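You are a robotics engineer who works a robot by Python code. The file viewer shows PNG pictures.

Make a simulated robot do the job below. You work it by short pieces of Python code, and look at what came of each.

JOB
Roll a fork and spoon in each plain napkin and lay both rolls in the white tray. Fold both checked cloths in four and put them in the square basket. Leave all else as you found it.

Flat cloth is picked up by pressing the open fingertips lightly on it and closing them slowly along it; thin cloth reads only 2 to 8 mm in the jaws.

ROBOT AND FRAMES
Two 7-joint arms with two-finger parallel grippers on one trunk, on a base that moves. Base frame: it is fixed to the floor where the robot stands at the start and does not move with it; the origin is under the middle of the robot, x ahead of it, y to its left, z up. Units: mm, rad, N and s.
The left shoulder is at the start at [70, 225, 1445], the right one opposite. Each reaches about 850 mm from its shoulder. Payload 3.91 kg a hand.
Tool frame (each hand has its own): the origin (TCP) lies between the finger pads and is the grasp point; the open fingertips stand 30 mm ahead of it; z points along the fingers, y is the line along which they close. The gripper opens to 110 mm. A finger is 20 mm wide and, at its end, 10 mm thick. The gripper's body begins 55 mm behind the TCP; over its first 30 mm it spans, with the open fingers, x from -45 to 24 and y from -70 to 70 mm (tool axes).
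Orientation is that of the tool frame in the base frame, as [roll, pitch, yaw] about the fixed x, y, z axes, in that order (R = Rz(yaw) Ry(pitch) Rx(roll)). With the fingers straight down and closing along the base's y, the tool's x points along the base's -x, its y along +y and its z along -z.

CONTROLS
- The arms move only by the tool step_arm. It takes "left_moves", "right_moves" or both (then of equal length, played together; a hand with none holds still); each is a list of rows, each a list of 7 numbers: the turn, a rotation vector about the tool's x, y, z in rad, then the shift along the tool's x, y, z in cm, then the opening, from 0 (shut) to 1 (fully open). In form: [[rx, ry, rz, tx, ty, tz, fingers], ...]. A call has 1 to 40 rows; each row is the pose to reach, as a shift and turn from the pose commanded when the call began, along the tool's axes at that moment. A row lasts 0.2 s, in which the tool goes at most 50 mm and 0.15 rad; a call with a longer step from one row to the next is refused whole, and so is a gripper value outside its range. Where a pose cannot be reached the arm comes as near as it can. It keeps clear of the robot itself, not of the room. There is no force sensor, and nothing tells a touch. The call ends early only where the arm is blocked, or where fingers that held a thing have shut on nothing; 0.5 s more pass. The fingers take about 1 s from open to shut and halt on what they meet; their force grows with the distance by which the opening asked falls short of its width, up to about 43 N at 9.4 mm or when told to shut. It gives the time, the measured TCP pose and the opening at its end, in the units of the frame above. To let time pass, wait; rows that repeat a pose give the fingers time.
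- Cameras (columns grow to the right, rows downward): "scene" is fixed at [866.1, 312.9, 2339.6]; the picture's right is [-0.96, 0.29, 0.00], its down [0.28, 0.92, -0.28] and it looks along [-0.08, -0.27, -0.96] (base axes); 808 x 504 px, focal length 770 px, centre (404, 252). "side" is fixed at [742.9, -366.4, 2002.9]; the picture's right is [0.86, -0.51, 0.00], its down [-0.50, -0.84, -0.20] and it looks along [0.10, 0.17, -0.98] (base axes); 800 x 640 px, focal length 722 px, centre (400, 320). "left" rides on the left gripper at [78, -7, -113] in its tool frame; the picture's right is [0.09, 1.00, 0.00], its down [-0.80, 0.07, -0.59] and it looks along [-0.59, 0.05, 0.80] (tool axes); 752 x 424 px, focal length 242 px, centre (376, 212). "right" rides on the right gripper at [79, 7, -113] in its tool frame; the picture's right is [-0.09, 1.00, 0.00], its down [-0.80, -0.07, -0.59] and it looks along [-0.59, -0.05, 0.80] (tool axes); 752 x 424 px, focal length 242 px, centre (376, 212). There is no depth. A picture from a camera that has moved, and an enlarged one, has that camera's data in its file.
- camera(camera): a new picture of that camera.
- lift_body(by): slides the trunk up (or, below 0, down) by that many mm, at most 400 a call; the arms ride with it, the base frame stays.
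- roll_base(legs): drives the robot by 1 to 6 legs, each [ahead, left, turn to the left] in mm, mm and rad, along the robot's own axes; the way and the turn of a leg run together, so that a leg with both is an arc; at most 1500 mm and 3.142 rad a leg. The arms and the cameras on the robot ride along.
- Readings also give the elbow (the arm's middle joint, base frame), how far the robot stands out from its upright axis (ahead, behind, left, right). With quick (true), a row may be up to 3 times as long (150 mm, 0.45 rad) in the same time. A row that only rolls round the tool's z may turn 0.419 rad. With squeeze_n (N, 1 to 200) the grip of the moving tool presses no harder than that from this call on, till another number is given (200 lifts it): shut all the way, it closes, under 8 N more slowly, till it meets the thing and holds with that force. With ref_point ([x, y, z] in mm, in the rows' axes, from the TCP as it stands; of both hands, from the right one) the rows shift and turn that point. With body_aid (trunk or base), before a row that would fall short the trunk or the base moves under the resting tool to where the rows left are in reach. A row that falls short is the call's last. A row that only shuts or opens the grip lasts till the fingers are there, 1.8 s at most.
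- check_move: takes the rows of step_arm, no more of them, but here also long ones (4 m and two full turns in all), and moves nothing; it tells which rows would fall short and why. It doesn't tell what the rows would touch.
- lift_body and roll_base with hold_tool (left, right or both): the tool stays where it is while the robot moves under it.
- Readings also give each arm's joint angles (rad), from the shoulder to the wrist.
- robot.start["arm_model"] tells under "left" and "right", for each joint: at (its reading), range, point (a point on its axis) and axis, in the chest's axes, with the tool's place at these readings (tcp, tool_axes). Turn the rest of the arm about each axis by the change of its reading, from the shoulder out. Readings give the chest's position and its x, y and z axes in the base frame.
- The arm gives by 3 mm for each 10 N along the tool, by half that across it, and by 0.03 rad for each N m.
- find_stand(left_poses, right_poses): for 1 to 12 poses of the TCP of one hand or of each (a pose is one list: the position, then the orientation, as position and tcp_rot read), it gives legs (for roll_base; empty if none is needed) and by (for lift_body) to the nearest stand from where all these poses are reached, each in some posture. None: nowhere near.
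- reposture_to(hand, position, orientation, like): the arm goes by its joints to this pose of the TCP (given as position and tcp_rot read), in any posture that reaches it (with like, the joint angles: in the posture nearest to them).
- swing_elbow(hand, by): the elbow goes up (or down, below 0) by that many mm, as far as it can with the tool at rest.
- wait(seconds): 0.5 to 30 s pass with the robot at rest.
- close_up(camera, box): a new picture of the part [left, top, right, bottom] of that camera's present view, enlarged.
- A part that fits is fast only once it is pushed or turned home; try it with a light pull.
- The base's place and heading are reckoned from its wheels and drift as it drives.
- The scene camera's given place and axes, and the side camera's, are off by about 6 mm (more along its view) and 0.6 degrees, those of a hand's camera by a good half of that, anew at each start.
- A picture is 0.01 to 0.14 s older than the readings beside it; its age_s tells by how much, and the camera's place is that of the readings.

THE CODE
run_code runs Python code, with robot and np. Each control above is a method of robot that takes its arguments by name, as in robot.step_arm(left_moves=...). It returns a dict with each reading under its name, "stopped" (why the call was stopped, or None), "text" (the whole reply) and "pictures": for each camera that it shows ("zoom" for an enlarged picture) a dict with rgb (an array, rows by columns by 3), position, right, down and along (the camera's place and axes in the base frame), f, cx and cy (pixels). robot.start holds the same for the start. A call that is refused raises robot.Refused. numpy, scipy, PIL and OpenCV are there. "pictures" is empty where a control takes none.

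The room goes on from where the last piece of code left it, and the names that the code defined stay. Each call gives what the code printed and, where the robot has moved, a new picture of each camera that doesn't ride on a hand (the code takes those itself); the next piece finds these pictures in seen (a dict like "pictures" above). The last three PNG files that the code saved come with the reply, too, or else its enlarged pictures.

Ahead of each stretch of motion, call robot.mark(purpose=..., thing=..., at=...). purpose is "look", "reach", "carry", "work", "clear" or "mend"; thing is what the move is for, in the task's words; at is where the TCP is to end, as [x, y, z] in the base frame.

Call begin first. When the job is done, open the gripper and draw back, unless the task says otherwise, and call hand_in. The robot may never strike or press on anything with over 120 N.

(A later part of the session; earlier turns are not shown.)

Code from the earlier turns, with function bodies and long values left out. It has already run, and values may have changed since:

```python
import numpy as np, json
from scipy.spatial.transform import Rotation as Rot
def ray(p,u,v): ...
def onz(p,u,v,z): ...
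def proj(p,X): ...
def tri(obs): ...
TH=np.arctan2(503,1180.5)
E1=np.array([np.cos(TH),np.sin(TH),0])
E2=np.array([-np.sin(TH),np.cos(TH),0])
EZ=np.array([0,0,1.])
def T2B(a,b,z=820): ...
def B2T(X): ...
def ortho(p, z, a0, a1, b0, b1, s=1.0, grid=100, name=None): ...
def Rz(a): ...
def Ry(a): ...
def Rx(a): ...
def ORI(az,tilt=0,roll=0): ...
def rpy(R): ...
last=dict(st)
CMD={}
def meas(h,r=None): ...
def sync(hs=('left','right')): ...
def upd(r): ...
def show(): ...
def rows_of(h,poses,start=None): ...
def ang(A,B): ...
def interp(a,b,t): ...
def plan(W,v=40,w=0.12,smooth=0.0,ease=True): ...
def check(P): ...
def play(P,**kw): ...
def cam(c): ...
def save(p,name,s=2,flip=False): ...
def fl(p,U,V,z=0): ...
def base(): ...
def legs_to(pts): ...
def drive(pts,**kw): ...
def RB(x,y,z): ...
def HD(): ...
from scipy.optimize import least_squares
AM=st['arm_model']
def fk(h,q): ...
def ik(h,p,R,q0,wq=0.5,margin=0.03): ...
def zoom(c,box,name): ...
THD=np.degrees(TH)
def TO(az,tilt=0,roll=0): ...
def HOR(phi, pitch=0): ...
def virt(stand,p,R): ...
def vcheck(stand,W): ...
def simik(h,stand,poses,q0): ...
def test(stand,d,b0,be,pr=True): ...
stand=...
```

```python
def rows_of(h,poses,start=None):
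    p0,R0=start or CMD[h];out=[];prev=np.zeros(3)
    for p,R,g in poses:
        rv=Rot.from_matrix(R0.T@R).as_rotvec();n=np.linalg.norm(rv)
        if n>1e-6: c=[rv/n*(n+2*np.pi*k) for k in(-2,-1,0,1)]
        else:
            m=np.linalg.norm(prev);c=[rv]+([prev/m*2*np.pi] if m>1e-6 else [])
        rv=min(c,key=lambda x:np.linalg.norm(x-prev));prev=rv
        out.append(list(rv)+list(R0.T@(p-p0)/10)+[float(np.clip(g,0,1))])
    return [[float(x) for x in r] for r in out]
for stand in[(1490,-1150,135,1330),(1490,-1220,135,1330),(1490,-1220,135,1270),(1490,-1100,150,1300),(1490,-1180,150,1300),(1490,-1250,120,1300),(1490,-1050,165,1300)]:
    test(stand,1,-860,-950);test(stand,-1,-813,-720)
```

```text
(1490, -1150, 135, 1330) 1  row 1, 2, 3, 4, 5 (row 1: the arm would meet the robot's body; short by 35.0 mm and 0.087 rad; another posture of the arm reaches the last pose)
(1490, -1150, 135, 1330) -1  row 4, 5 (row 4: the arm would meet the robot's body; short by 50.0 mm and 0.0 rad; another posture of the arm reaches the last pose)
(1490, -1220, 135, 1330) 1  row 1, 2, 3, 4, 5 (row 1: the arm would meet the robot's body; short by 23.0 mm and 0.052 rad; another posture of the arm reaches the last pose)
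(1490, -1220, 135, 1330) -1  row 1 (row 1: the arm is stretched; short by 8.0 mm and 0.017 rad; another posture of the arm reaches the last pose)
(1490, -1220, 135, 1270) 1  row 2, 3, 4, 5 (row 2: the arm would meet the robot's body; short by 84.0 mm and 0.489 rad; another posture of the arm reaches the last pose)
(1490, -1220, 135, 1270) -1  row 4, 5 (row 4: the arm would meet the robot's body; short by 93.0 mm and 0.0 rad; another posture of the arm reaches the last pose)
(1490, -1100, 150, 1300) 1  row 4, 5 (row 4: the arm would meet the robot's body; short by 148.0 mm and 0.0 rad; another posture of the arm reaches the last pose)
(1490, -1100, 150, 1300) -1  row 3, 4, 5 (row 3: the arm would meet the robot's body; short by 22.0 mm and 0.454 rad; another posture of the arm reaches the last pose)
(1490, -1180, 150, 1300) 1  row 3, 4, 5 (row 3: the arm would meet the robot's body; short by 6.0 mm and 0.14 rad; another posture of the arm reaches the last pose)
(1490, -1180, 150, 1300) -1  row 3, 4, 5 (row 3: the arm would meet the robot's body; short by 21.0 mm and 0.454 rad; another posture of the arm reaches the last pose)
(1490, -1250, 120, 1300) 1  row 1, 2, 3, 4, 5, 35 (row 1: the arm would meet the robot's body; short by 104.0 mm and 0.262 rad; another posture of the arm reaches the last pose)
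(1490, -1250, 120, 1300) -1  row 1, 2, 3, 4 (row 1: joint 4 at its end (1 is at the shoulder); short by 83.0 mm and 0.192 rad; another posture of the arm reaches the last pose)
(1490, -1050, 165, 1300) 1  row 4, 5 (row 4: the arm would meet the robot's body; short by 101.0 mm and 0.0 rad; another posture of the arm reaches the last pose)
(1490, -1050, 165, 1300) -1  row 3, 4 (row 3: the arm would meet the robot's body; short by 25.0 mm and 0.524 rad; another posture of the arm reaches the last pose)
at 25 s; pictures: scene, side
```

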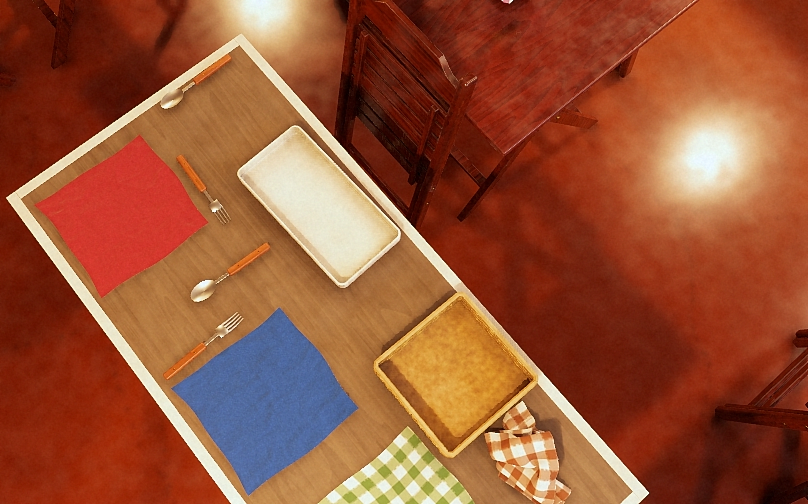

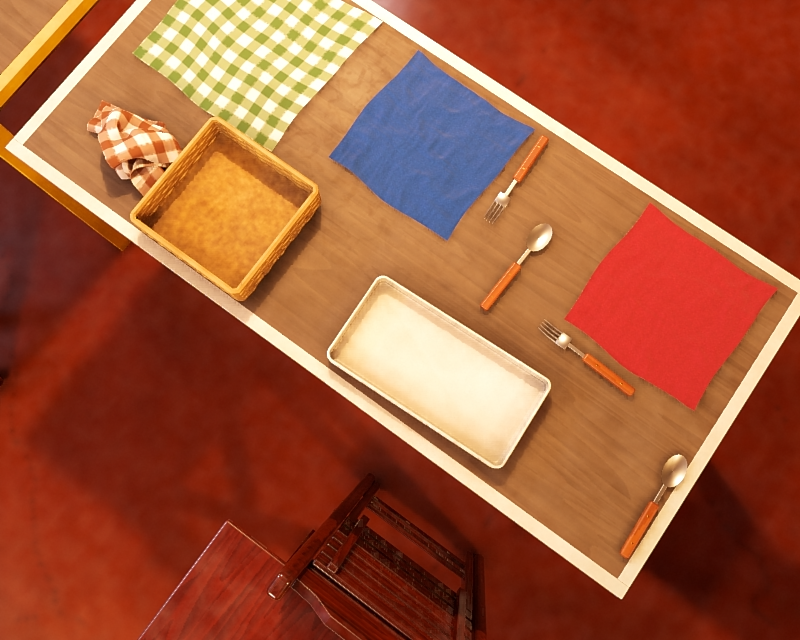

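```python
def path_of(pts):
    a,b,h=base();out=[]
    for x,y,dh in legs_to(pts):
        for k in range(50):
            hh=np.radians(h)+dh/100;a+=(x*np.cos(hh)-y*np.sin(hh))/50;b+=(x*np.sin(hh)+y*np.cos(hh))/50;h+=np.degrees(dh)/50;out.append((a,b,h))
    return np.array(out)
def clear(pts):
    Q=path_of(pts);obs={'legNR':(1150,1195,-985,-935),'legFR':(600,670,-985,-935),'legNL':(1130,1190,180,230),'D2foot':(410,970,-1860,-1795),'chair3':(1100,1540,-2260,-1860),'chair1':(200,490,-980,-560),'yleg':(1130,1210,340,400)}
    for k,(a0,a1,b0,b1) in obs.items():
        d=np.hypot(np.maximum(0,np.maximum(a0-Q[:,0],Q[:,0]-a1)),np.maximum(0,np.maximum(b0-Q[:,1],Q[:,1]-b1)));print(k,round(d.min()),end='; ')
    print(Q[-1])
h=base()[2]
pts=[(1250,-1410,h),(1540,-1330,-153),(1485,-1085,145)]
clear(pts)
robot.mark(purpose='reach',thing='spoon',at=T2B(715,-990,950).tolist())
drive(pts);show()
L4=cam('left');R4=cam('right');save(L4,'l.png',2,True);save(R4,'r.png',2,True)
```

```text
legNR 307; legFR 431; legNL 1299; D2foot 376; chair3 449; chair1 438; yleg 1451; [ 1485. -1085.  -215.]
legs [[-38.62, 1416.3, 0.0], [-232.67, 213.88, -1.08], [75.59, -252.72, -1.08]]
base [ 1503.6 -1089.6   145.3] None
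left pos [1344.  -712.9 1100.1] cmd-err [0. 0. 0.] z [-0.1, -0.18, -0.98] w 110.0 q [-0.093, 0.11, 0.335, 2.084, -0.112, -1.906, 1.042] elb [1699.0, -665.0, 1147.0]
right pos [1508.3   29.6 1101. ] cmd-err [0. 0. 0.] z [0.01, 0.21, -0.98] w 110.0 q [-0.127, 0.169, 0.272, 2.103, 0.012, -1.936, 1.134] elb [1820.0, -133.0, 1150.0]
t 38.2 base [1810.4, -413.0, 2.939] chest [1809.4, -419.2, 1445.1] out [470.0, 260.0, 420.0, 410.0] stopped None
at 38 s; pictures: scene, side, l.png, r.png
```

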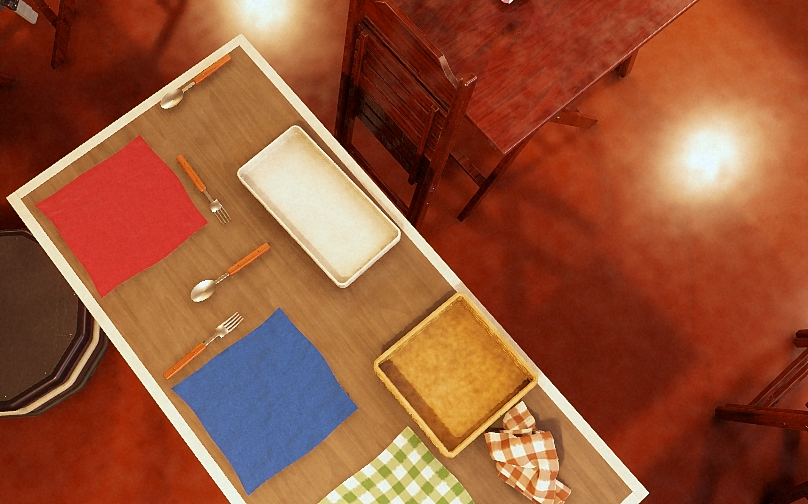

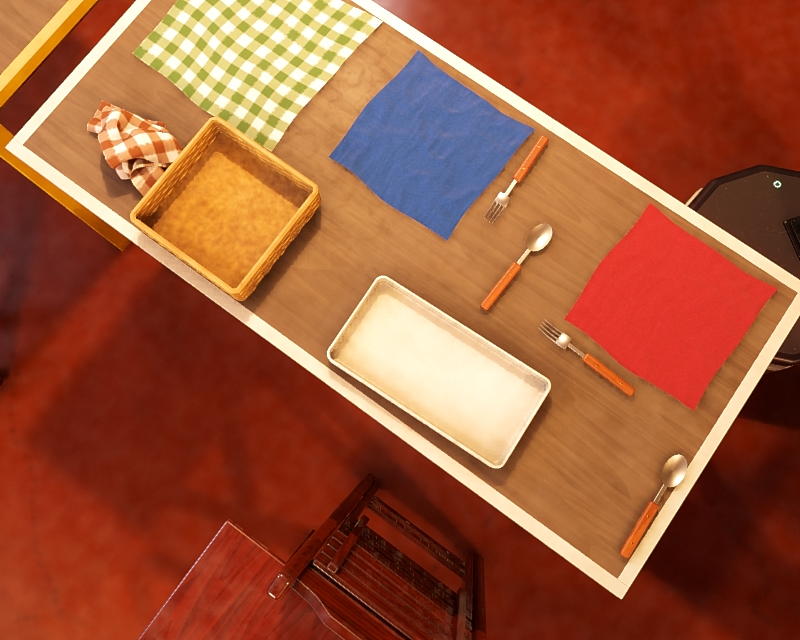

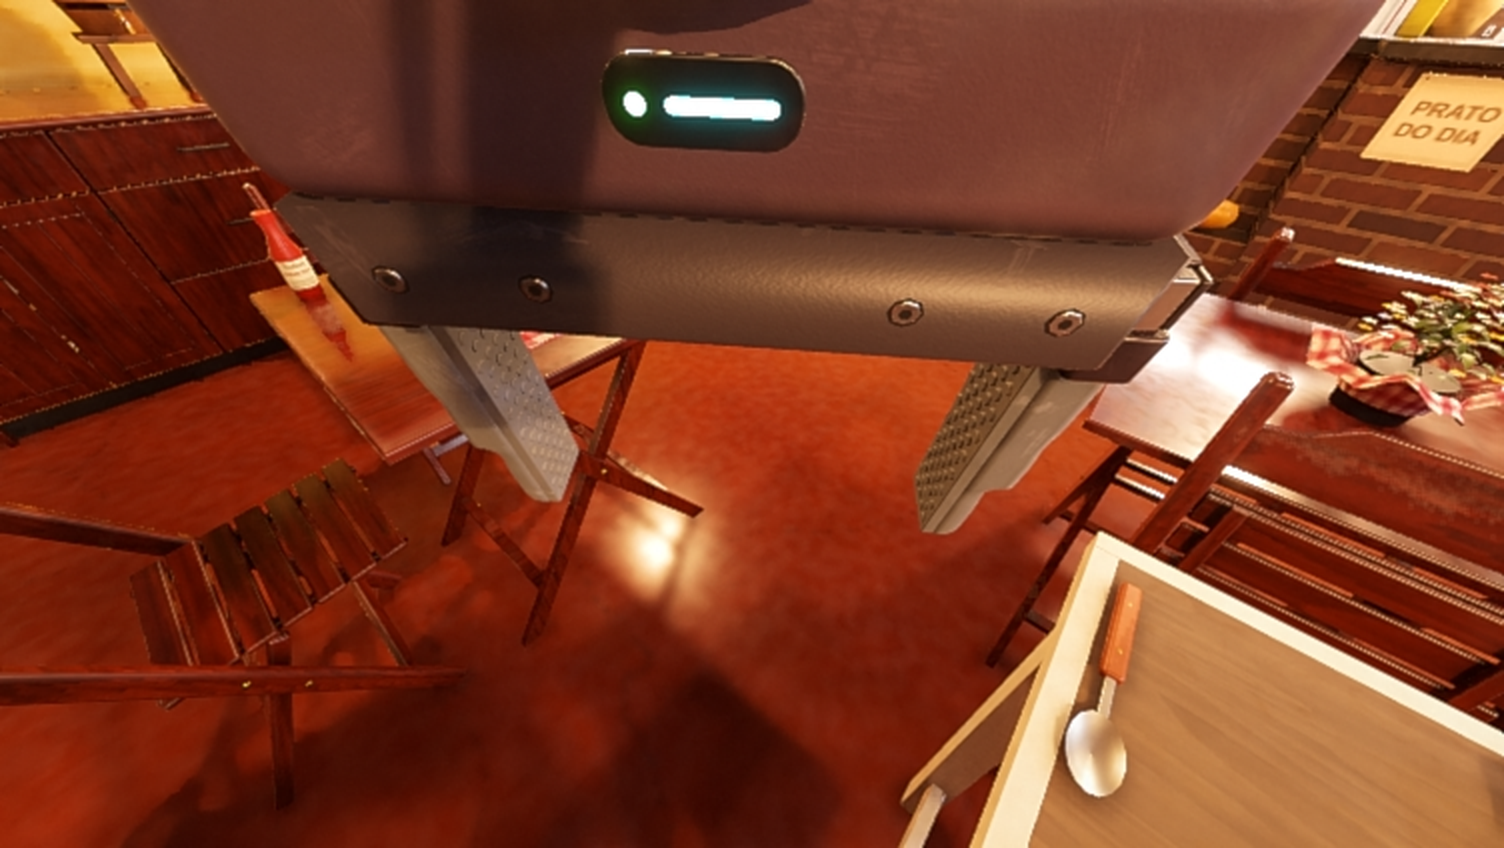

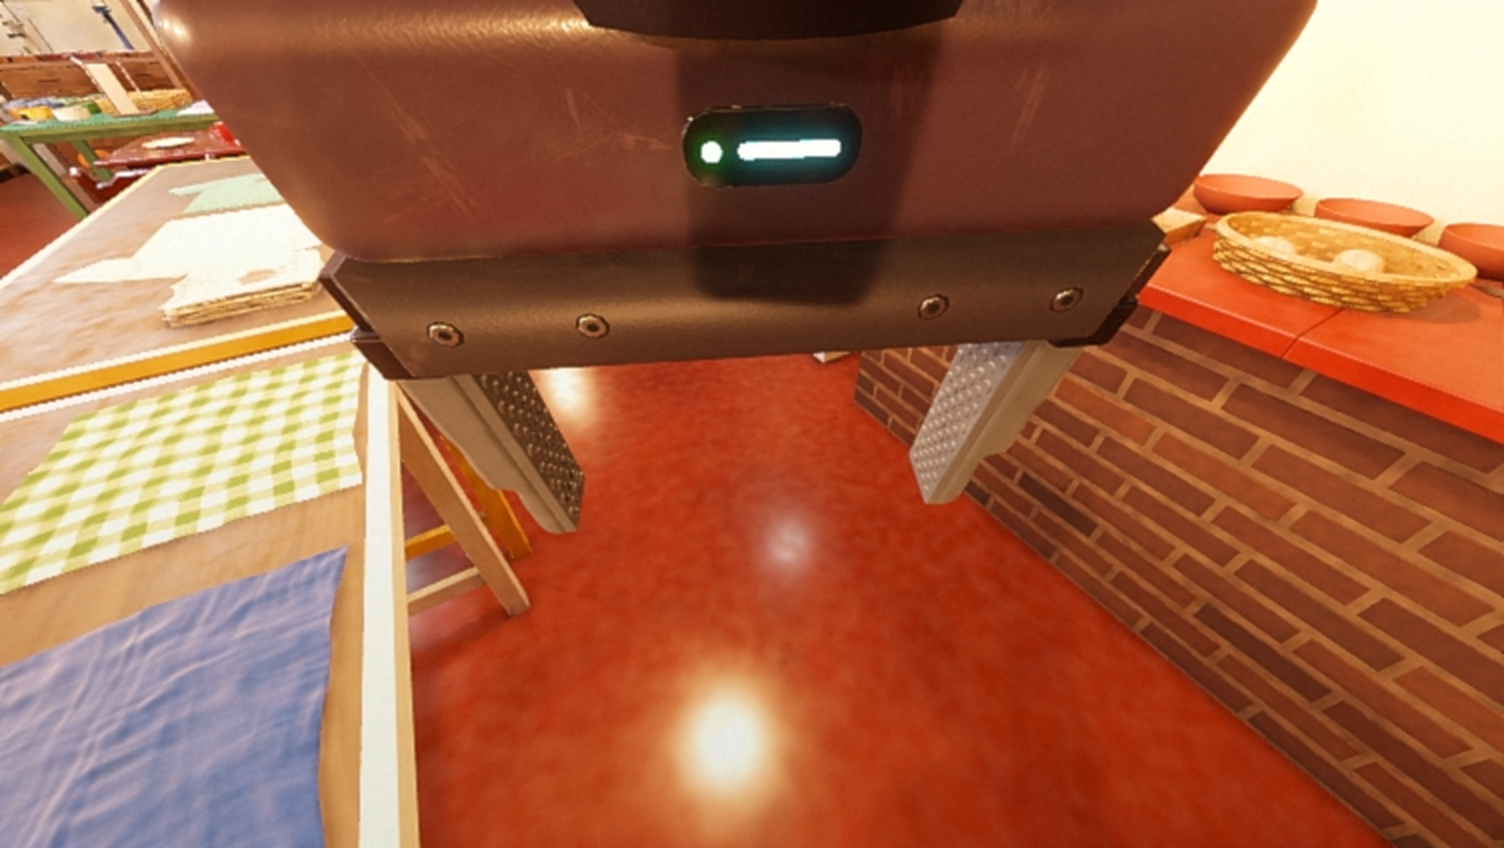

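```python
ortho(L4,820,540,960,-1080,-600,2.5,grid=50,name='o1.png');ortho(R4,820,780,1250,-520,300,1.6,grid=50,name='o2.png')
r=robot.close_up(camera='left',box=[230,130,530,280]);ZL=r['pictures']['zoom'];save(ZL,'z1.png',2)
```

```text
at 38 s; pictures: o1.png, o2.png, z1.png
```

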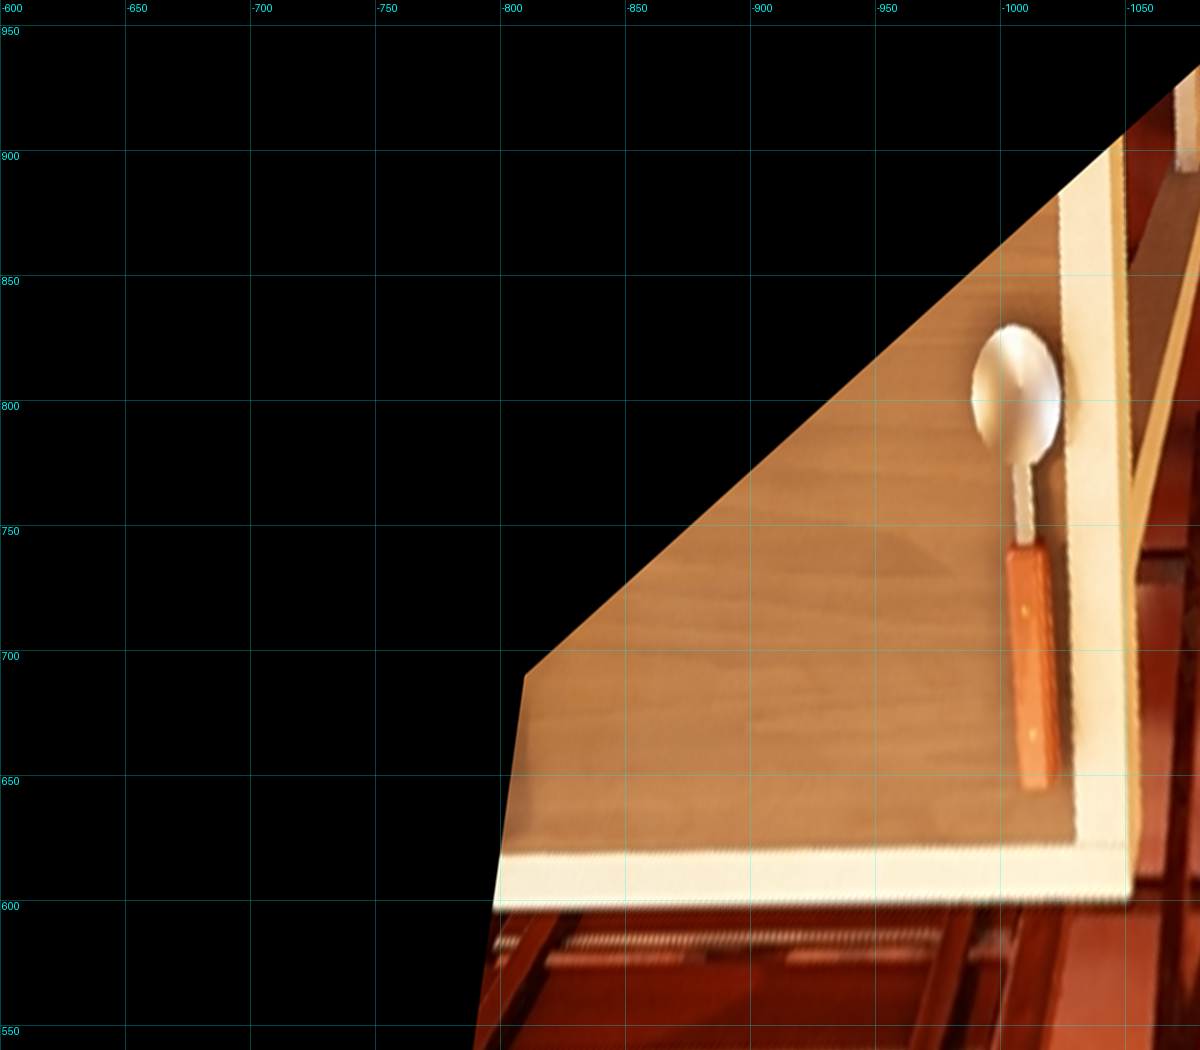

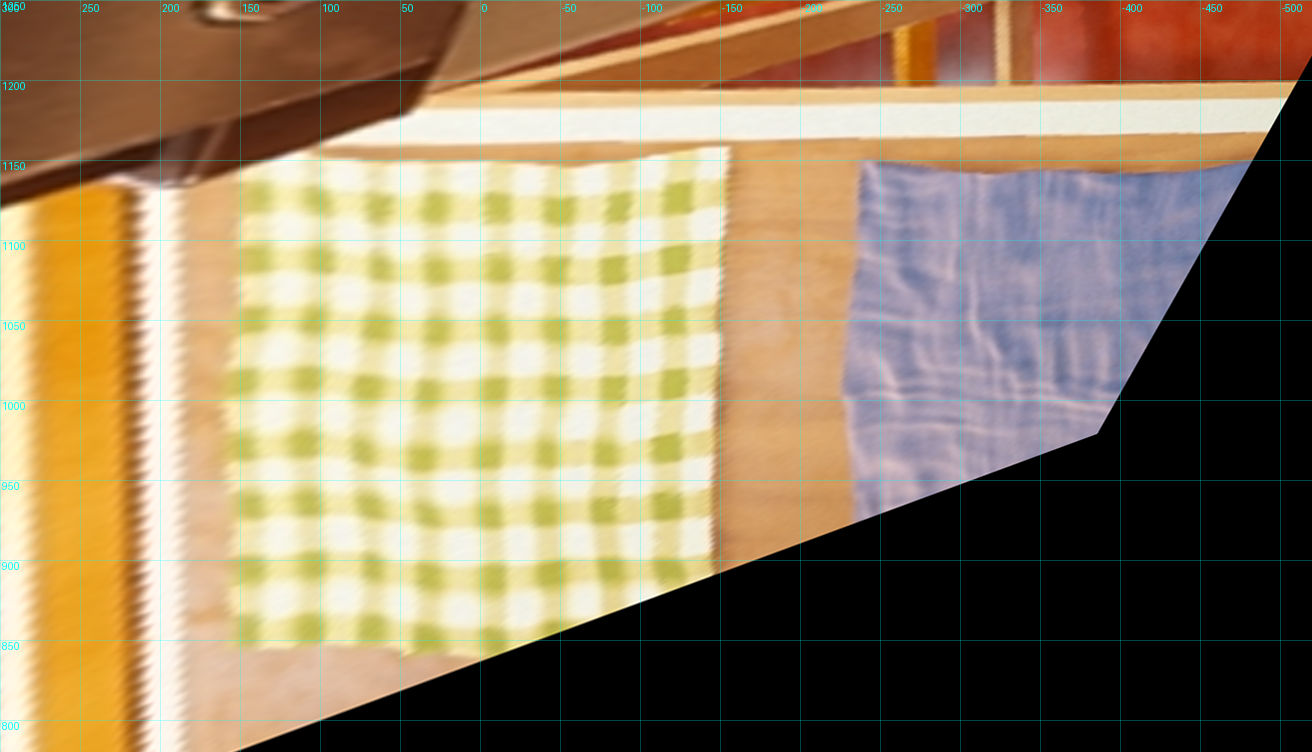

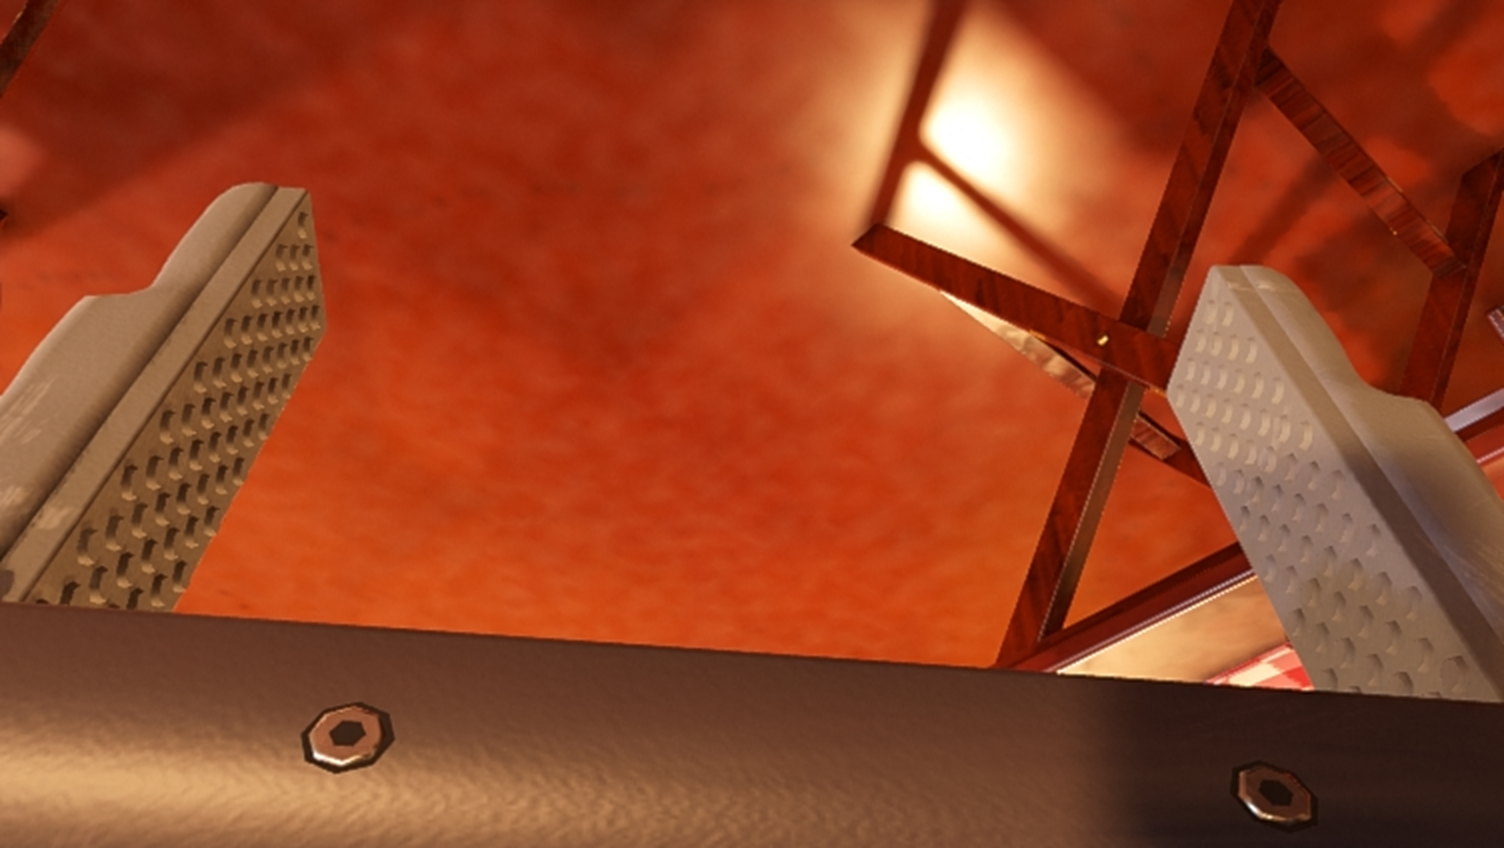

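```python
def cz(c,box):
    return robot.close_up(camera=c,box=[int(x) for x in box])['pictures']['zoom']
def around(c,p,X,half=40):
    u,v=proj(p,X);H,W=p['rgb'].shape[:2];hw=half*W/H
    u=np.clip(u,hw,W-hw);v=np.clip(v,half,H-half)
    return cz(c,[u-hw,v-half,u+hw,v+half])
ZR=cz('right',[230,130,530,280]);save(ZR,'z1.png',2)
POSE4={h:meas(h) for h in('left','right')}
for h,Z in(('left',ZL),('right',ZR)):
    p,R=meas(h)
    print(h,[np.round(2*proj(Z,p+R@np.array([x,y,30])),0).tolist() for y in(-55,55) for x in(10,-10)])
ZL2=cz('left',[150,0,330,170]);save(ZL2,'z2.png',2)
ZR2=cz('right',[552,110,752,280]);save(ZR2,'z3.png',2)
```

```text
left [[304.0, 191.0], [322.0, 328.0], [1156.0, 259.0], [1115.0, 386.0]]
right [[314.0, 261.0], [355.0, 389.0], [1166.0, 192.0], [1148.0, 329.0]]
at 38 s; pictures: z1.png, z2.png, z3.png
```

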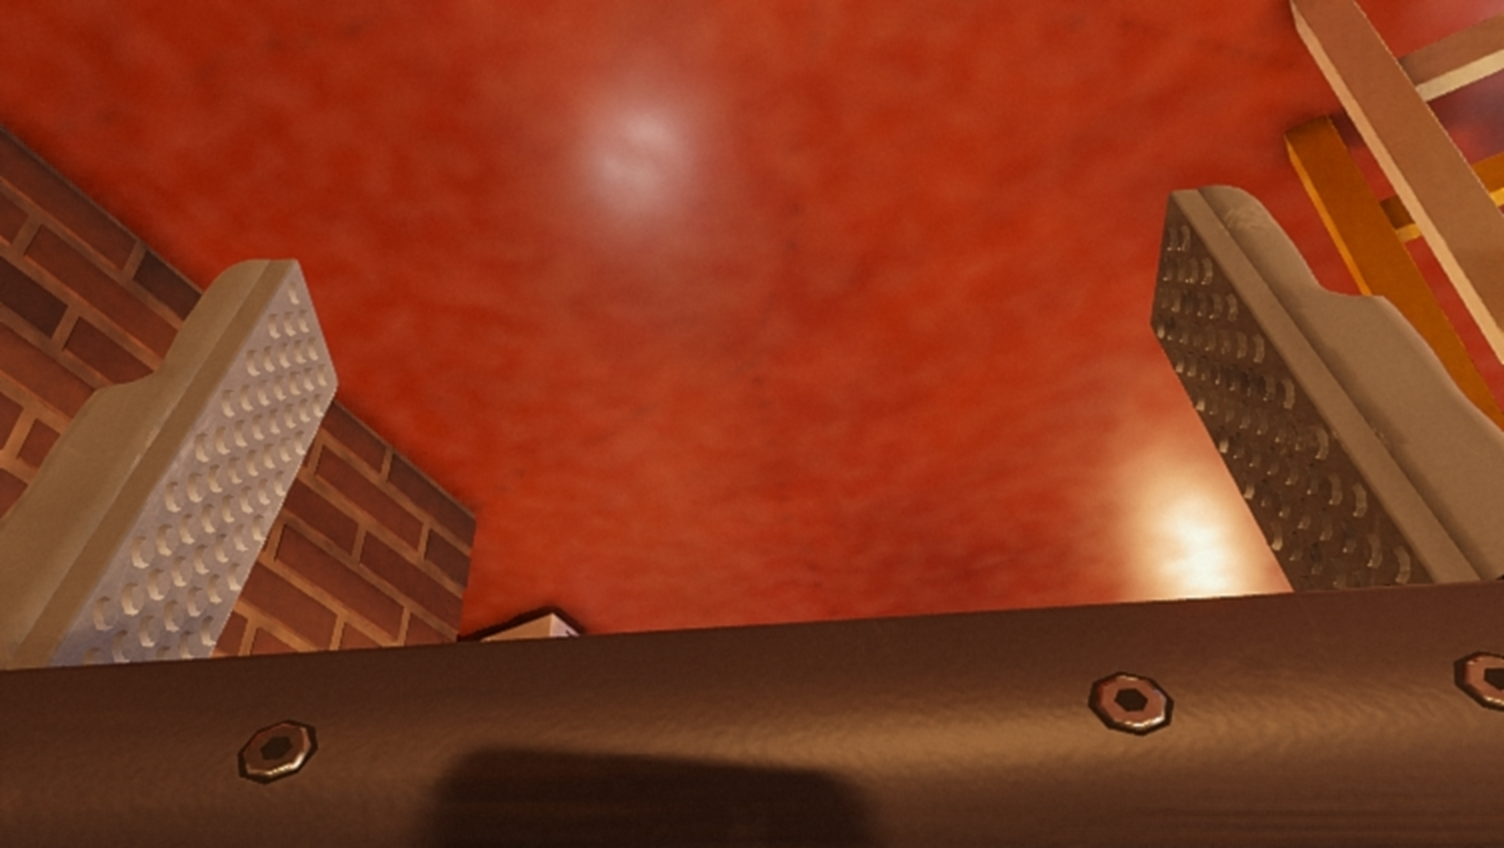

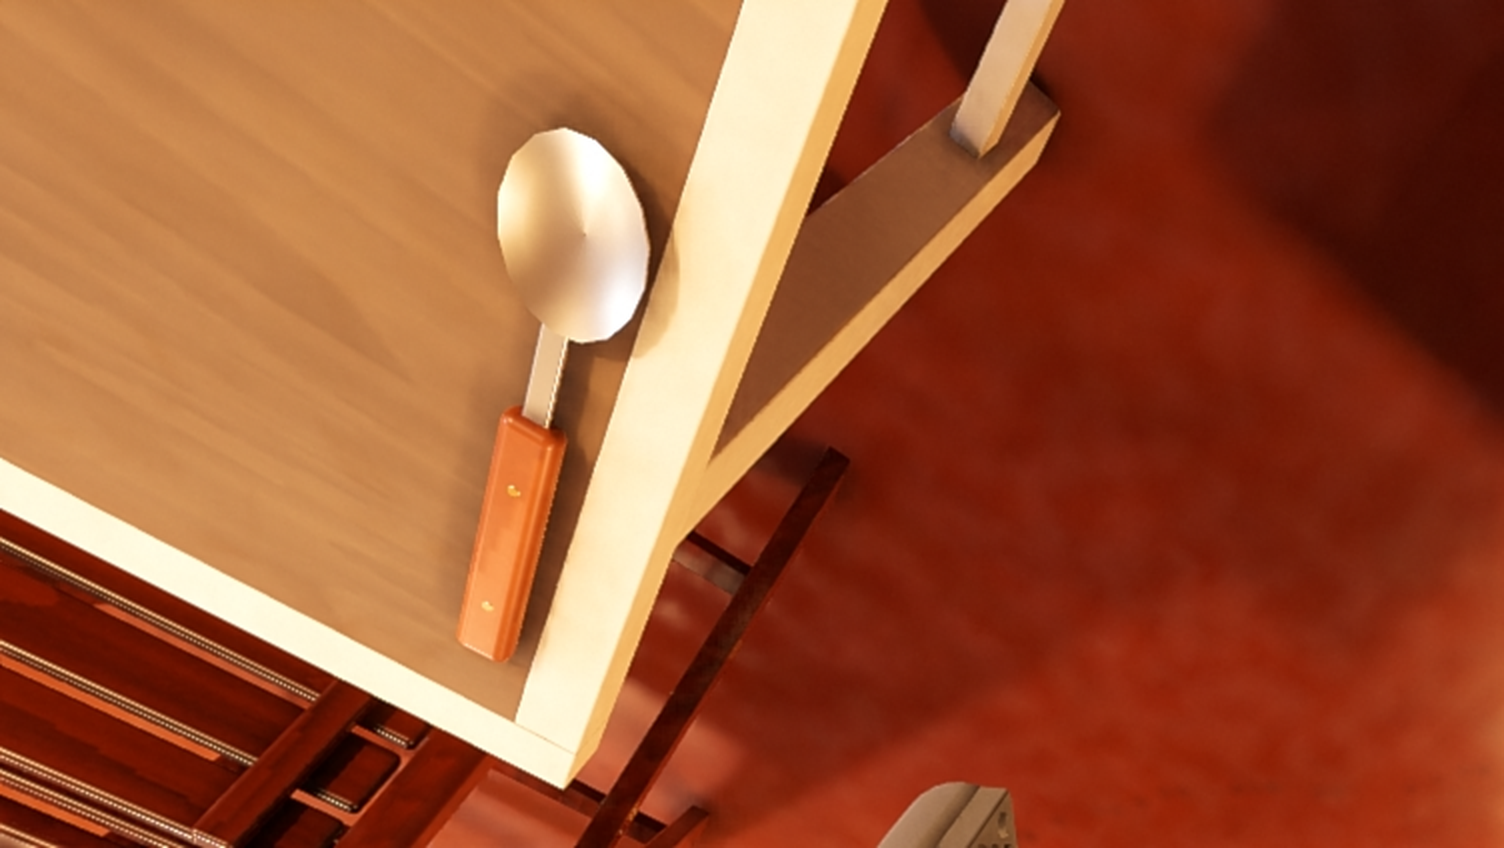

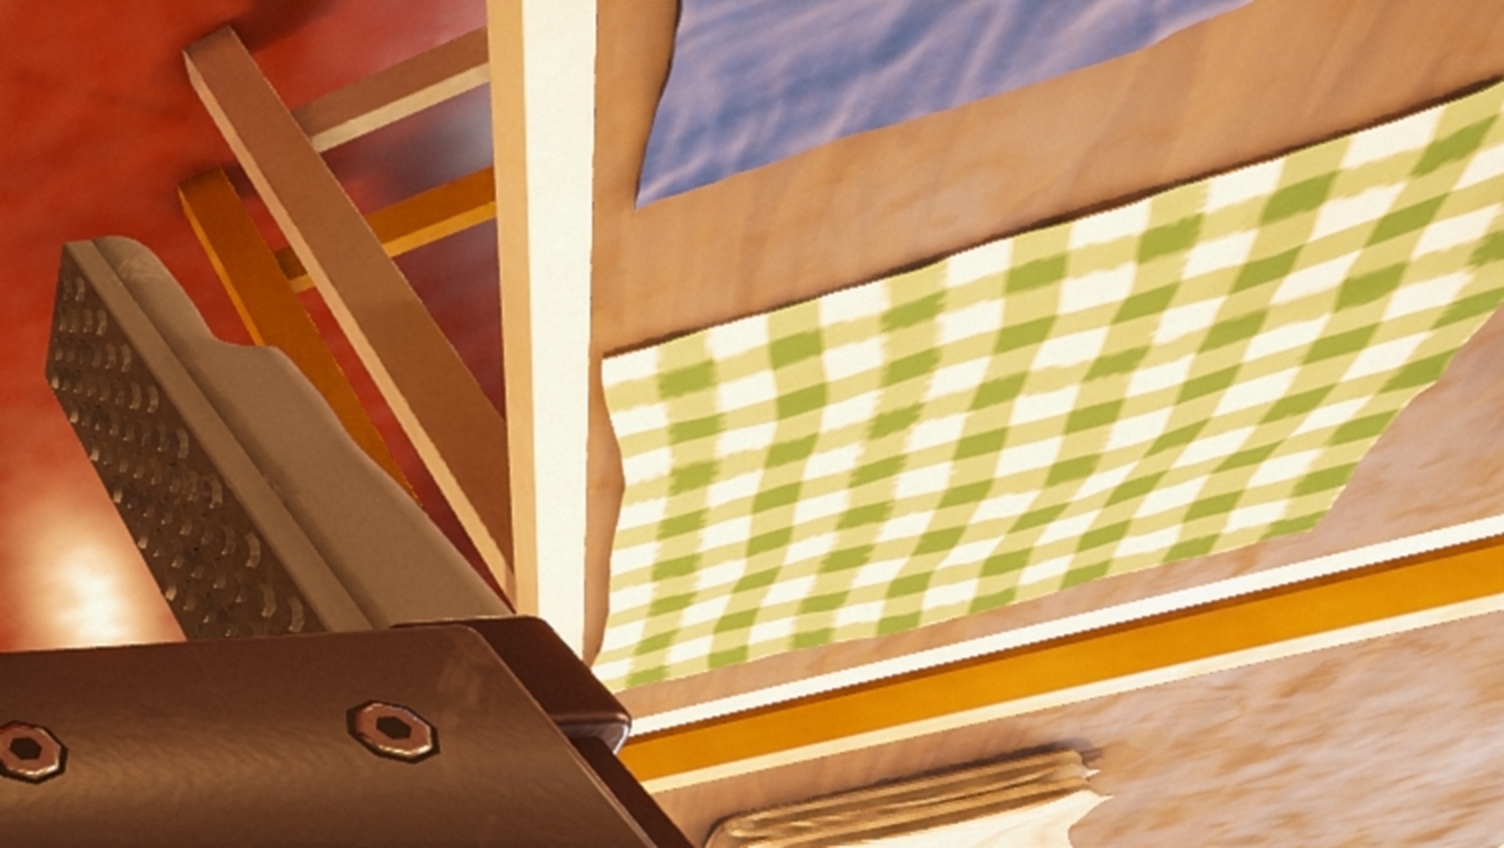

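```python
A_,B_,H_=base();stand=(A_,B_,H_,1200)
def TZ(az,azt,tilt):
    # tool yaw az, leaning so that the fingers point toward azimuth azt
    ax=np.cross(-EZ,np.cos(np.radians(azt))*E1+np.sin(np.radians(azt))*E2)
    return Rot.from_rotvec(ax*np.radians(tilt)).as_matrix()@TO(az)
seq=[(T2B(740,-1011,920),TO(181,15)),(T2B(730,-1011,852),TO(181,15)),(T2B(745,-1011,900),TO(181,15)),(T2B(850,-970,900),TO(121,15)),(T2B(960,-920,900),TO(61,15)),(T2B(1070,-880,895),TO(1,15)),(T2B(1070,-880,853),TO(1,15)),(T2B(1070,-880,900),TO(1,15)),
 (T2B(970,-850,900),TO(45,10)),(T2B(874,-810,900),TO(91,8)),(T2B(874,-810,852),TO(91,8)),(T2B(874,-810,900),TO(91,8)),(T2B(970,-850,900),TO(136,8)),(T2B(1070,-880,900),TO(181,8)),(T2B(1070,-880,865),TO(181,8)),(T2B(1070,-880,900),TO(181,8)),(T2B(930,-965,880),TO(181,0)),(T2B(930,-965,850),TO(181,0)),(T2B(930,-880,900),TO(181,0)),(T2B(930,-800,860),TO(181,0))]
print(vcheck(stand,{'left':seq}))
for q,e,el in simik('left',stand,seq,last['left_joint angles']):print(np.round(q,2).tolist(),round(e,1),el)
```

```text
left hand would fall short: row 4, 5, 6, 7, 8, 9, 10, 11, 12, 13, 14, 15, 16, 17, 18, 19 (row 4: the arm would meet the robot's body; short by 43.0 mm and 0.401 rad; another posture of the arm reaches the last pose; with body_aid the robot looks for a place from which the rows are in reach)
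[0.8, 0.22, 0.1, 1.07, -0.28, -1.65, 0.68] 0.1 [ 1099.5 -1163.8  1011.6]
[0.79, 0.24, 0.05, 0.9, -0.24, -1.47, 0.68] 0.0 [ 1099.4 -1169.8  1009.5]
[0.76, 0.22, 0.09, 1.08, -0.26, -1.62, 0.68] 0.0 [ 1106.1 -1167.3  1002.9]
[0.61, -0.12, 0.47, 1.43, -0.74, -1.82, -0.09] 0.0 [ 1184.6 -1108.5   965.5]
[0.43, -0.22, 0.16, 1.61, -0.01, -1.98, -1.52] 13.2 [ 1241.5 -1104.9   942.3]
[0.28, -0.25, -0.14, 1.63, -0.0, -1.98, -2.29] 63.9 [ 1284.1 -1116.8   927.2]
[0.27, -0.24, -0.13, 1.57, -0.0, -1.98, -2.31] 35.8 [ 1283.6 -1119.9   926. ]
[0.28, -0.25, -0.14, 1.64, -0.0, -1.98, -2.29] 67.2 [ 1284.1 -1116.4   927.4]
[0.57, -0.21, -0.02, 1.39, 0.02, -1.98, -1.64] 2.3 [ 1213.  -1084.1   965.2]
[0.89, -0.16, -0.05, 0.89, 0.33, -1.7, -1.12] 0.0 [ 1148.6 -1058.4  1030.9]
[0.87, -0.17, -0.01, 0.8, 0.31, -1.58, -1.12] 0.0 [ 1154.  -1059.2  1024.9]
[0.89, -0.16, -0.05, 0.89, 0.32, -1.7, -1.12] 0.0 [ 1148.6 -1058.5  1030.8]
[0.59, 0.02, -0.48, 1.45, 0.73, -1.93, -0.43] 0.0 [ 1175.  -1129.7   960.8]
[0.28, 0.0, -0.45, 1.83, 0.01, -1.98, 1.06] 17.1 [ 1243.5 -1172.5   917.4]
[0.26, 0.01, -0.46, 1.79, 0.01, -1.95, 1.07] 0.0 [ 1246.6 -1177.    915.5]
[0.28, 0.0, -0.45, 1.83, -0.0, -1.98, 1.06] 17.1 [ 1244.1 -1172.1   917.3]
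[0.41, -0.0, 0.0, 1.58, -0.0, -1.98, 0.62] 8.3 [ 1207.  -1156.6   934.3]
[0.39, -0.0, 0.0, 1.54, -0.0, -1.93, 0.62] 0.0 [ 1212.6 -1160.5   930.9]
[0.61, -0.07, -0.12, 1.35, 0.03, -1.97, 0.73] 0.0 [ 1179.9 -1109.3   967.9]
[0.78, -0.17, -0.18, 0.95, 0.06, -1.75, 0.81] 0.0 [ 1169.2 -1065.9  1005.4]
at 38 s; pictures: scene, side
```

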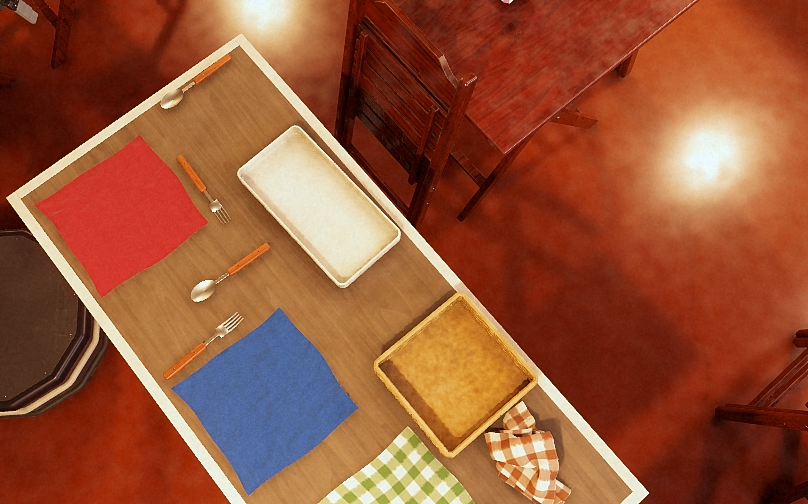

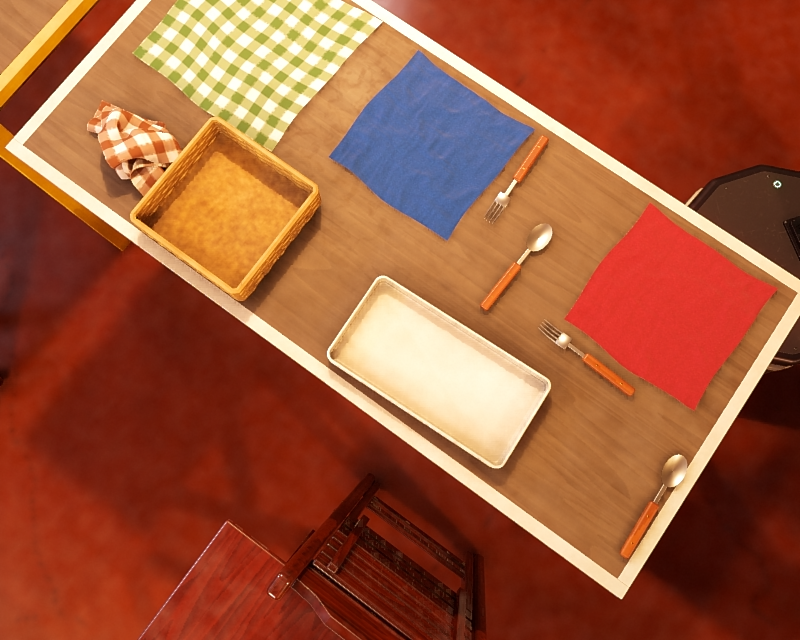

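```python
def iksw(h,stand,p,R,q2,q0=None):
    A,B,H,cz_=stand;c=T2B(A,B,cz_);Rv=Rz(H+THD);p=Rv.T@(p-c);R=Rv.T@R
    rg=np.array(AM[h]['range']);lo=rg[:,0]+.02;hi=rg[:,1]-.02
    q0=np.array([0.4,q2,-0.3,1.4,0.3,-1.6,0.] if q0 is None else q0)
    def f(q):
        P_,R_,_=fk(h,q);return np.r_[P_-p,300*Rot.from_matrix(R.T@R_).as_rotvec(),20*(q[1]-q2)]
    s=least_squares(f,np.clip(q0,lo+1e-3,hi-1e-3),bounds=(lo,hi));q=s.x
    return q,np.linalg.norm(s.fun[:6]),B2T(Rv@fk(h,q)[2][3]+c)
for cz_ in(1200,1260):
  for q2 in(0.5,0.9):
    stand=(A_,B_,H_,cz_);q,e,el=iksw('left',stand,*seq[0],q2);print(cz_,q2)
    out=simik('left',stand,seq,q)
    for i in(0,1,3,5,6,10,13,16,19):
        q,e,el=out[i];print('  ',i,np.round(q,2).tolist(),round(e,1),el)
```

```text
1200 0.5
   0 [1.28, 0.5, -0.78, 0.59, -1.42, -0.81, 2.03] 0.0 [ 1030.7 -1194.5  1138.3]
   1 [1.22, 0.45, -0.84, 0.44, -1.19, -0.74, 1.85] 0.0 [ 1037.6 -1181.3  1119.3]
   3 [1.17, 0.75, -1.04, 1.24, -1.44, -0.35, 1.49] 0.0 [ 1034.2 -1269.7  1119.7]
   5 [1.53, 0.43, -1.67, 1.43, -1.44, 0.25, 0.05] 0.0 [ 1030.  -1165.2  1188.3]
   6 [1.47, 0.41, -1.71, 1.38, -1.37, 0.2, 0.02] 0.0 [ 1032.6 -1160.6  1168.8]
   10 [1.48, -0.06, -2.21, 0.3, -1.11, 0.63, 1.19] 0.1 [ 1098.4 -1038.5  1163.6]
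   13 [1.36, 0.48, -1.48, 1.46, -1.44, -0.23, 2.97] 87.5 [ 1031.5 -1182.3  1144.3]
   16 [1.51, 0.66, -1.66, 1.36, -1.44, -0.02, 2.89] 0.0 [ 1021.7 -1232.6  1183.6]
   19 [1.54, -0.11, -2.14, 0.44, -1.27, 0.49, 2.83] 0.2 [ 1106.5 -1027.5  1180.1]
1200 0.9
   0 [1.51, 0.54, -1.53, 0.66, -1.34, -0.21, 2.29] 0.0 [ 1024.2 -1196.3  1186.4]
   1 [1.41, 0.43, -1.57, 0.44, -1.19, -0.15, 2.19] 0.0 [ 1033.3 -1165.1  1155.1]
   3 [1.47, 0.81, -1.56, 1.31, -1.23, -0.07, 1.63] 0.0 [ 1024.8 -1276.6  1178.5]
   5 [1.6, 0.43, -1.78, 1.45, -1.36, 0.32, 0.08] 0.0 [ 1030.2 -1163.4  1206.2]
   6 [1.53, 0.41, -1.82, 1.4, -1.29, 0.27, 0.06] 0.0 [ 1032.  -1157.6  1185.8]
   10 [1.49, -0.06, -2.22, 0.31, -1.1, 0.63, 1.2] 0.0 [ 1097.1 -1039.8  1164.8]
   13 [1.36, 0.48, -1.48, 1.46, -1.44, -0.23, 2.97] 87.5 [ 1031.5 -1182.3  1144.3]
   16 [1.51, 0.66, -1.66, 1.36, -1.44, -0.02, 2.89] 0.0 [ 1021.7 -1232.6  1183.6]
   19 [1.54, -0.11, -2.14, 0.44, -1.27, 0.49, 2.83] 0.2 [ 1106.5 -1027.5  1180.1]
1260 0.5
   0 [1.29, 0.5, -1.12, 0.55, -1.27, -0.53, 2.07] 0.0 [ 1032.3 -1191.4  1193.1]
   1 [1.23, 0.33, -0.98, 0.18, -1.0, -0.56, 1.73] 0.1 [ 1048.3 -1146.1  1174.4]
   3 [1.03, 0.71, -0.99, 1.17, -1.32, -0.41, 1.38] 0.0 [ 1044.6 -1267.   1148.5]
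   5 [1.34, 0.41, -1.58, 1.32, -1.44, 0.08, -0.04] 0.0 [ 1037.7 -1161.4  1196.8]
   6 [1.28, 0.38, -1.62, 1.24, -1.36, 0.06, -0.1] 0.0 [ 1044.1 -1155.3  1178.8]
   10 [1.37, -0.11, -2.51, 0.24, -0.81, 0.81, 1.46] 0.1 [ 1110.7 -1035.6  1185.9]
   13 [1.09, 0.45, -1.3, 1.44, -1.44, -0.52, 2.97] 62.1 [ 1052.2 -1186.9  1137. ]
   16 [1.26, 0.62, -1.44, 1.24, -1.44, -0.22, 2.77] 0.0 [ 1031.  -1228.7  1184.8]
   19 [1.42, -0.19, -2.42, 0.34, -1.06, 0.69, 2.97] 0.3 [ 1124.9 -1016.5  1202.9]
1260 0.9
   0 [1.37, 0.5, -1.41, 0.57, -1.24, -0.3, 2.2] 0.0 [ 1029.3 -1188.4  1210.5]
   1 [1.25, 0.3, -1.06, 0.12, -1.01, -0.5, 1.75] 0.3 [ 1050.1 -1136.6  1179.4]
   3 [1.07, 0.73, -1.07, 1.18, -1.29, -0.36, 1.4] 0.0 [ 1041.5 -1268.8  1157. ]
   5 [1.34, 0.41, -1.58, 1.32, -1.44, 0.08, -0.04] 0.0 [ 1037.7 -1161.4  1196.8]
   6 [1.28, 0.38, -1.62, 1.24, -1.36, 0.06, -0.1] 0.0 [ 1044.1 -1155.3  1178.8]
   10 [1.37, -0.11, -2.51, 0.24, -0.81, 0.81, 1.46] 0.1 [ 1110.7 -1035.6  1185.9]
   13 [1.09, 0.45, -1.3, 1.44, -1.44, -0.52, 2.97] 62.1 [ 1052.2 -1186.9  1137. ]
   16 [1.26, 0.62, -1.44, 1.24, -1.44, -0.22, 2.77] 0.0 [ 1031.  -1228.7  1184.8]
   19 [1.42, -0.19, -2.42, 0.34, -1.06, 0.69, 2.97] 0.3 [ 1124.9 -1016.5  1202.9]
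at 38 s; pictures: none, as the robot has not moved
```

```python
stand=(A_,B_,H_,1290)
seq=[(T2B(748,-1011,905),TO(181,18)),(T2B(730,-1011,852),TO(181,18)),(T2B(745,-1011,895),TO(181,18)),(T2B(850,-970,900),TO(136,12)),(T2B(960,-920,900),TO(76,8)),(T2B(1050,-885,890),TO(16,12)),(T2B(1065,-880,875),TO(1,18)),(T2B(1070,-880,853),TO(1,18)),(T2B(1065,-880,885),TO(1,16)),
 (T2B(970,-850,900),TO(45,12)),(T2B(874,-820,890),TO(91,18)),(T2B(874,-810,852),TO(91,18)),(T2B(874,-820,890),TO(91,18)),(T2B(970,-850,900),TO(136,18)),(T2B(1070,-880,895),TO(181,18)),(T2B(1070,-880,865),TO(181,18)),(T2B(1070,-880,900),TO(181,18)),(T2B(930,-965,880),TO(181,0)),(T2B(930,-965,850),TO(181,0)),(T2B(930,-880,900),TO(181,0)),(T2B(930,-800,860),TO(181,0)),(T2B(1070,-750,900),TO(181,0)),(T2B(1070,-750,850),TO(181,0))]
print(vcheck(stand,{'left':seq}))
for q,e,el in simik('left',stand,seq,last['left_joint angles']):print(np.round(q,2).tolist(),round(e,1),el)
```

```text
left hand would fall short: row 6, 8, 11, 22 (row 6: the arm would meet the robot's body; short by 97.0 mm and 1.065 rad; another posture of the arm reaches the last pose; with body_aid the robot looks for a place from which the rows are in reach)
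[0.66, 0.24, 0.0, 0.99, -0.21, -1.39, 0.71] 0.1 [ 1120.9 -1183.6  1073.2]
[0.76, 0.24, -0.06, 0.69, -0.16, -1.18, 0.68] 0.0 [ 1104.2 -1172.   1093.4]
[0.67, 0.24, -0.01, 0.95, -0.19, -1.35, 0.69] 0.0 [ 1119.2 -1182.2  1075.2]
[0.49, 0.04, 0.25, 1.28, -0.67, -1.57, 0.26] 0.0 [ 1181.6 -1159.6  1035.9]
[0.46, -0.25, 0.4, 1.37, -1.07, -1.85, -0.43] 0.0 [ 1239.8 -1097.9  1036.5]
[0.32, -0.37, 0.22, 1.45, -0.76, -1.97, -1.6] 0.1 [ 1293. -1089.  1030.]
[0.32, -0.34, 0.13, 1.38, -0.45, -1.98, -2.05] 0.1 [ 1287.7 -1095.   1027.3]
[0.3, -0.32, 0.12, 1.35, -0.45, -1.92, -2.05] 0.0 [ 1288.4 -1101.9  1023.7]
[0.29, -0.3, 0.04, 1.44, -0.32, -1.98, -2.13] 0.1 [ 1287.9 -1104.7  1022.3]
[0.5, -0.21, 0.04, 1.24, 0.01, -1.77, -1.69] 0.0 [ 1227.4 -1094.2  1043. ]
[0.74, -0.22, 0.22, 0.87, 0.28, -1.41, -1.27] 0.0 [ 1180.8 -1064.5  1088. ]
[0.79, -0.21, 0.27, 0.69, 0.23, -1.27, -1.25] 0.0 [ 1170.7 -1061.2  1098.4]
[0.74, -0.22, 0.21, 0.88, 0.27, -1.41, -1.26] 0.0 [ 1180.7 -1064.9  1087.7]
[0.38, -0.19, -0.3, 1.39, 1.03, -1.44, -0.86] 0.0 [ 1251.9 -1111.8  1025.9]
[0.54, 0.24, -1.14, 1.59, 1.28, -1.86, 0.41] 0.1 [ 1160.4 -1190.9  1041. ]
[0.43, 0.17, -1.04, 1.51, 1.27, -1.72, 0.33] 0.0 [ 1192.8 -1187.5  1023.4]
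[0.54, 0.25, -1.13, 1.61, 1.23, -1.86, 0.44] 0.0 [ 1158.9 -1193.5  1041.5]
[0.45, 0.1, -0.32, 1.3, 1.01, -1.84, -0.13] 0.0 [ 1186.1 -1171.6  1030.2]
[0.43, 0.03, -0.23, 1.23, 0.99, -1.71, -0.16] 0.0 [ 1201.4 -1157.3  1026.6]
[0.65, -0.06, -0.35, 1.05, 0.97, -1.77, -0.02] 0.0 [ 1175.  -1105.   1063.4]
[0.86, -0.27, -0.1, 0.55, 0.63, -1.41, 0.27] 0.1 [ 1176.9 -1037.   1118.2]
[0.64, -0.33, -0.56, 0.95, 0.9, -1.7, 0.36] 0.0 [ 1232.4 -1045.1  1076.4]
[0.6, -0.37, -0.44, 0.85, 0.75, -1.53, 0.44] 0.0 [ 1247.7 -1042.9  1072.5]
at 38 s; pictures: scene, side
```

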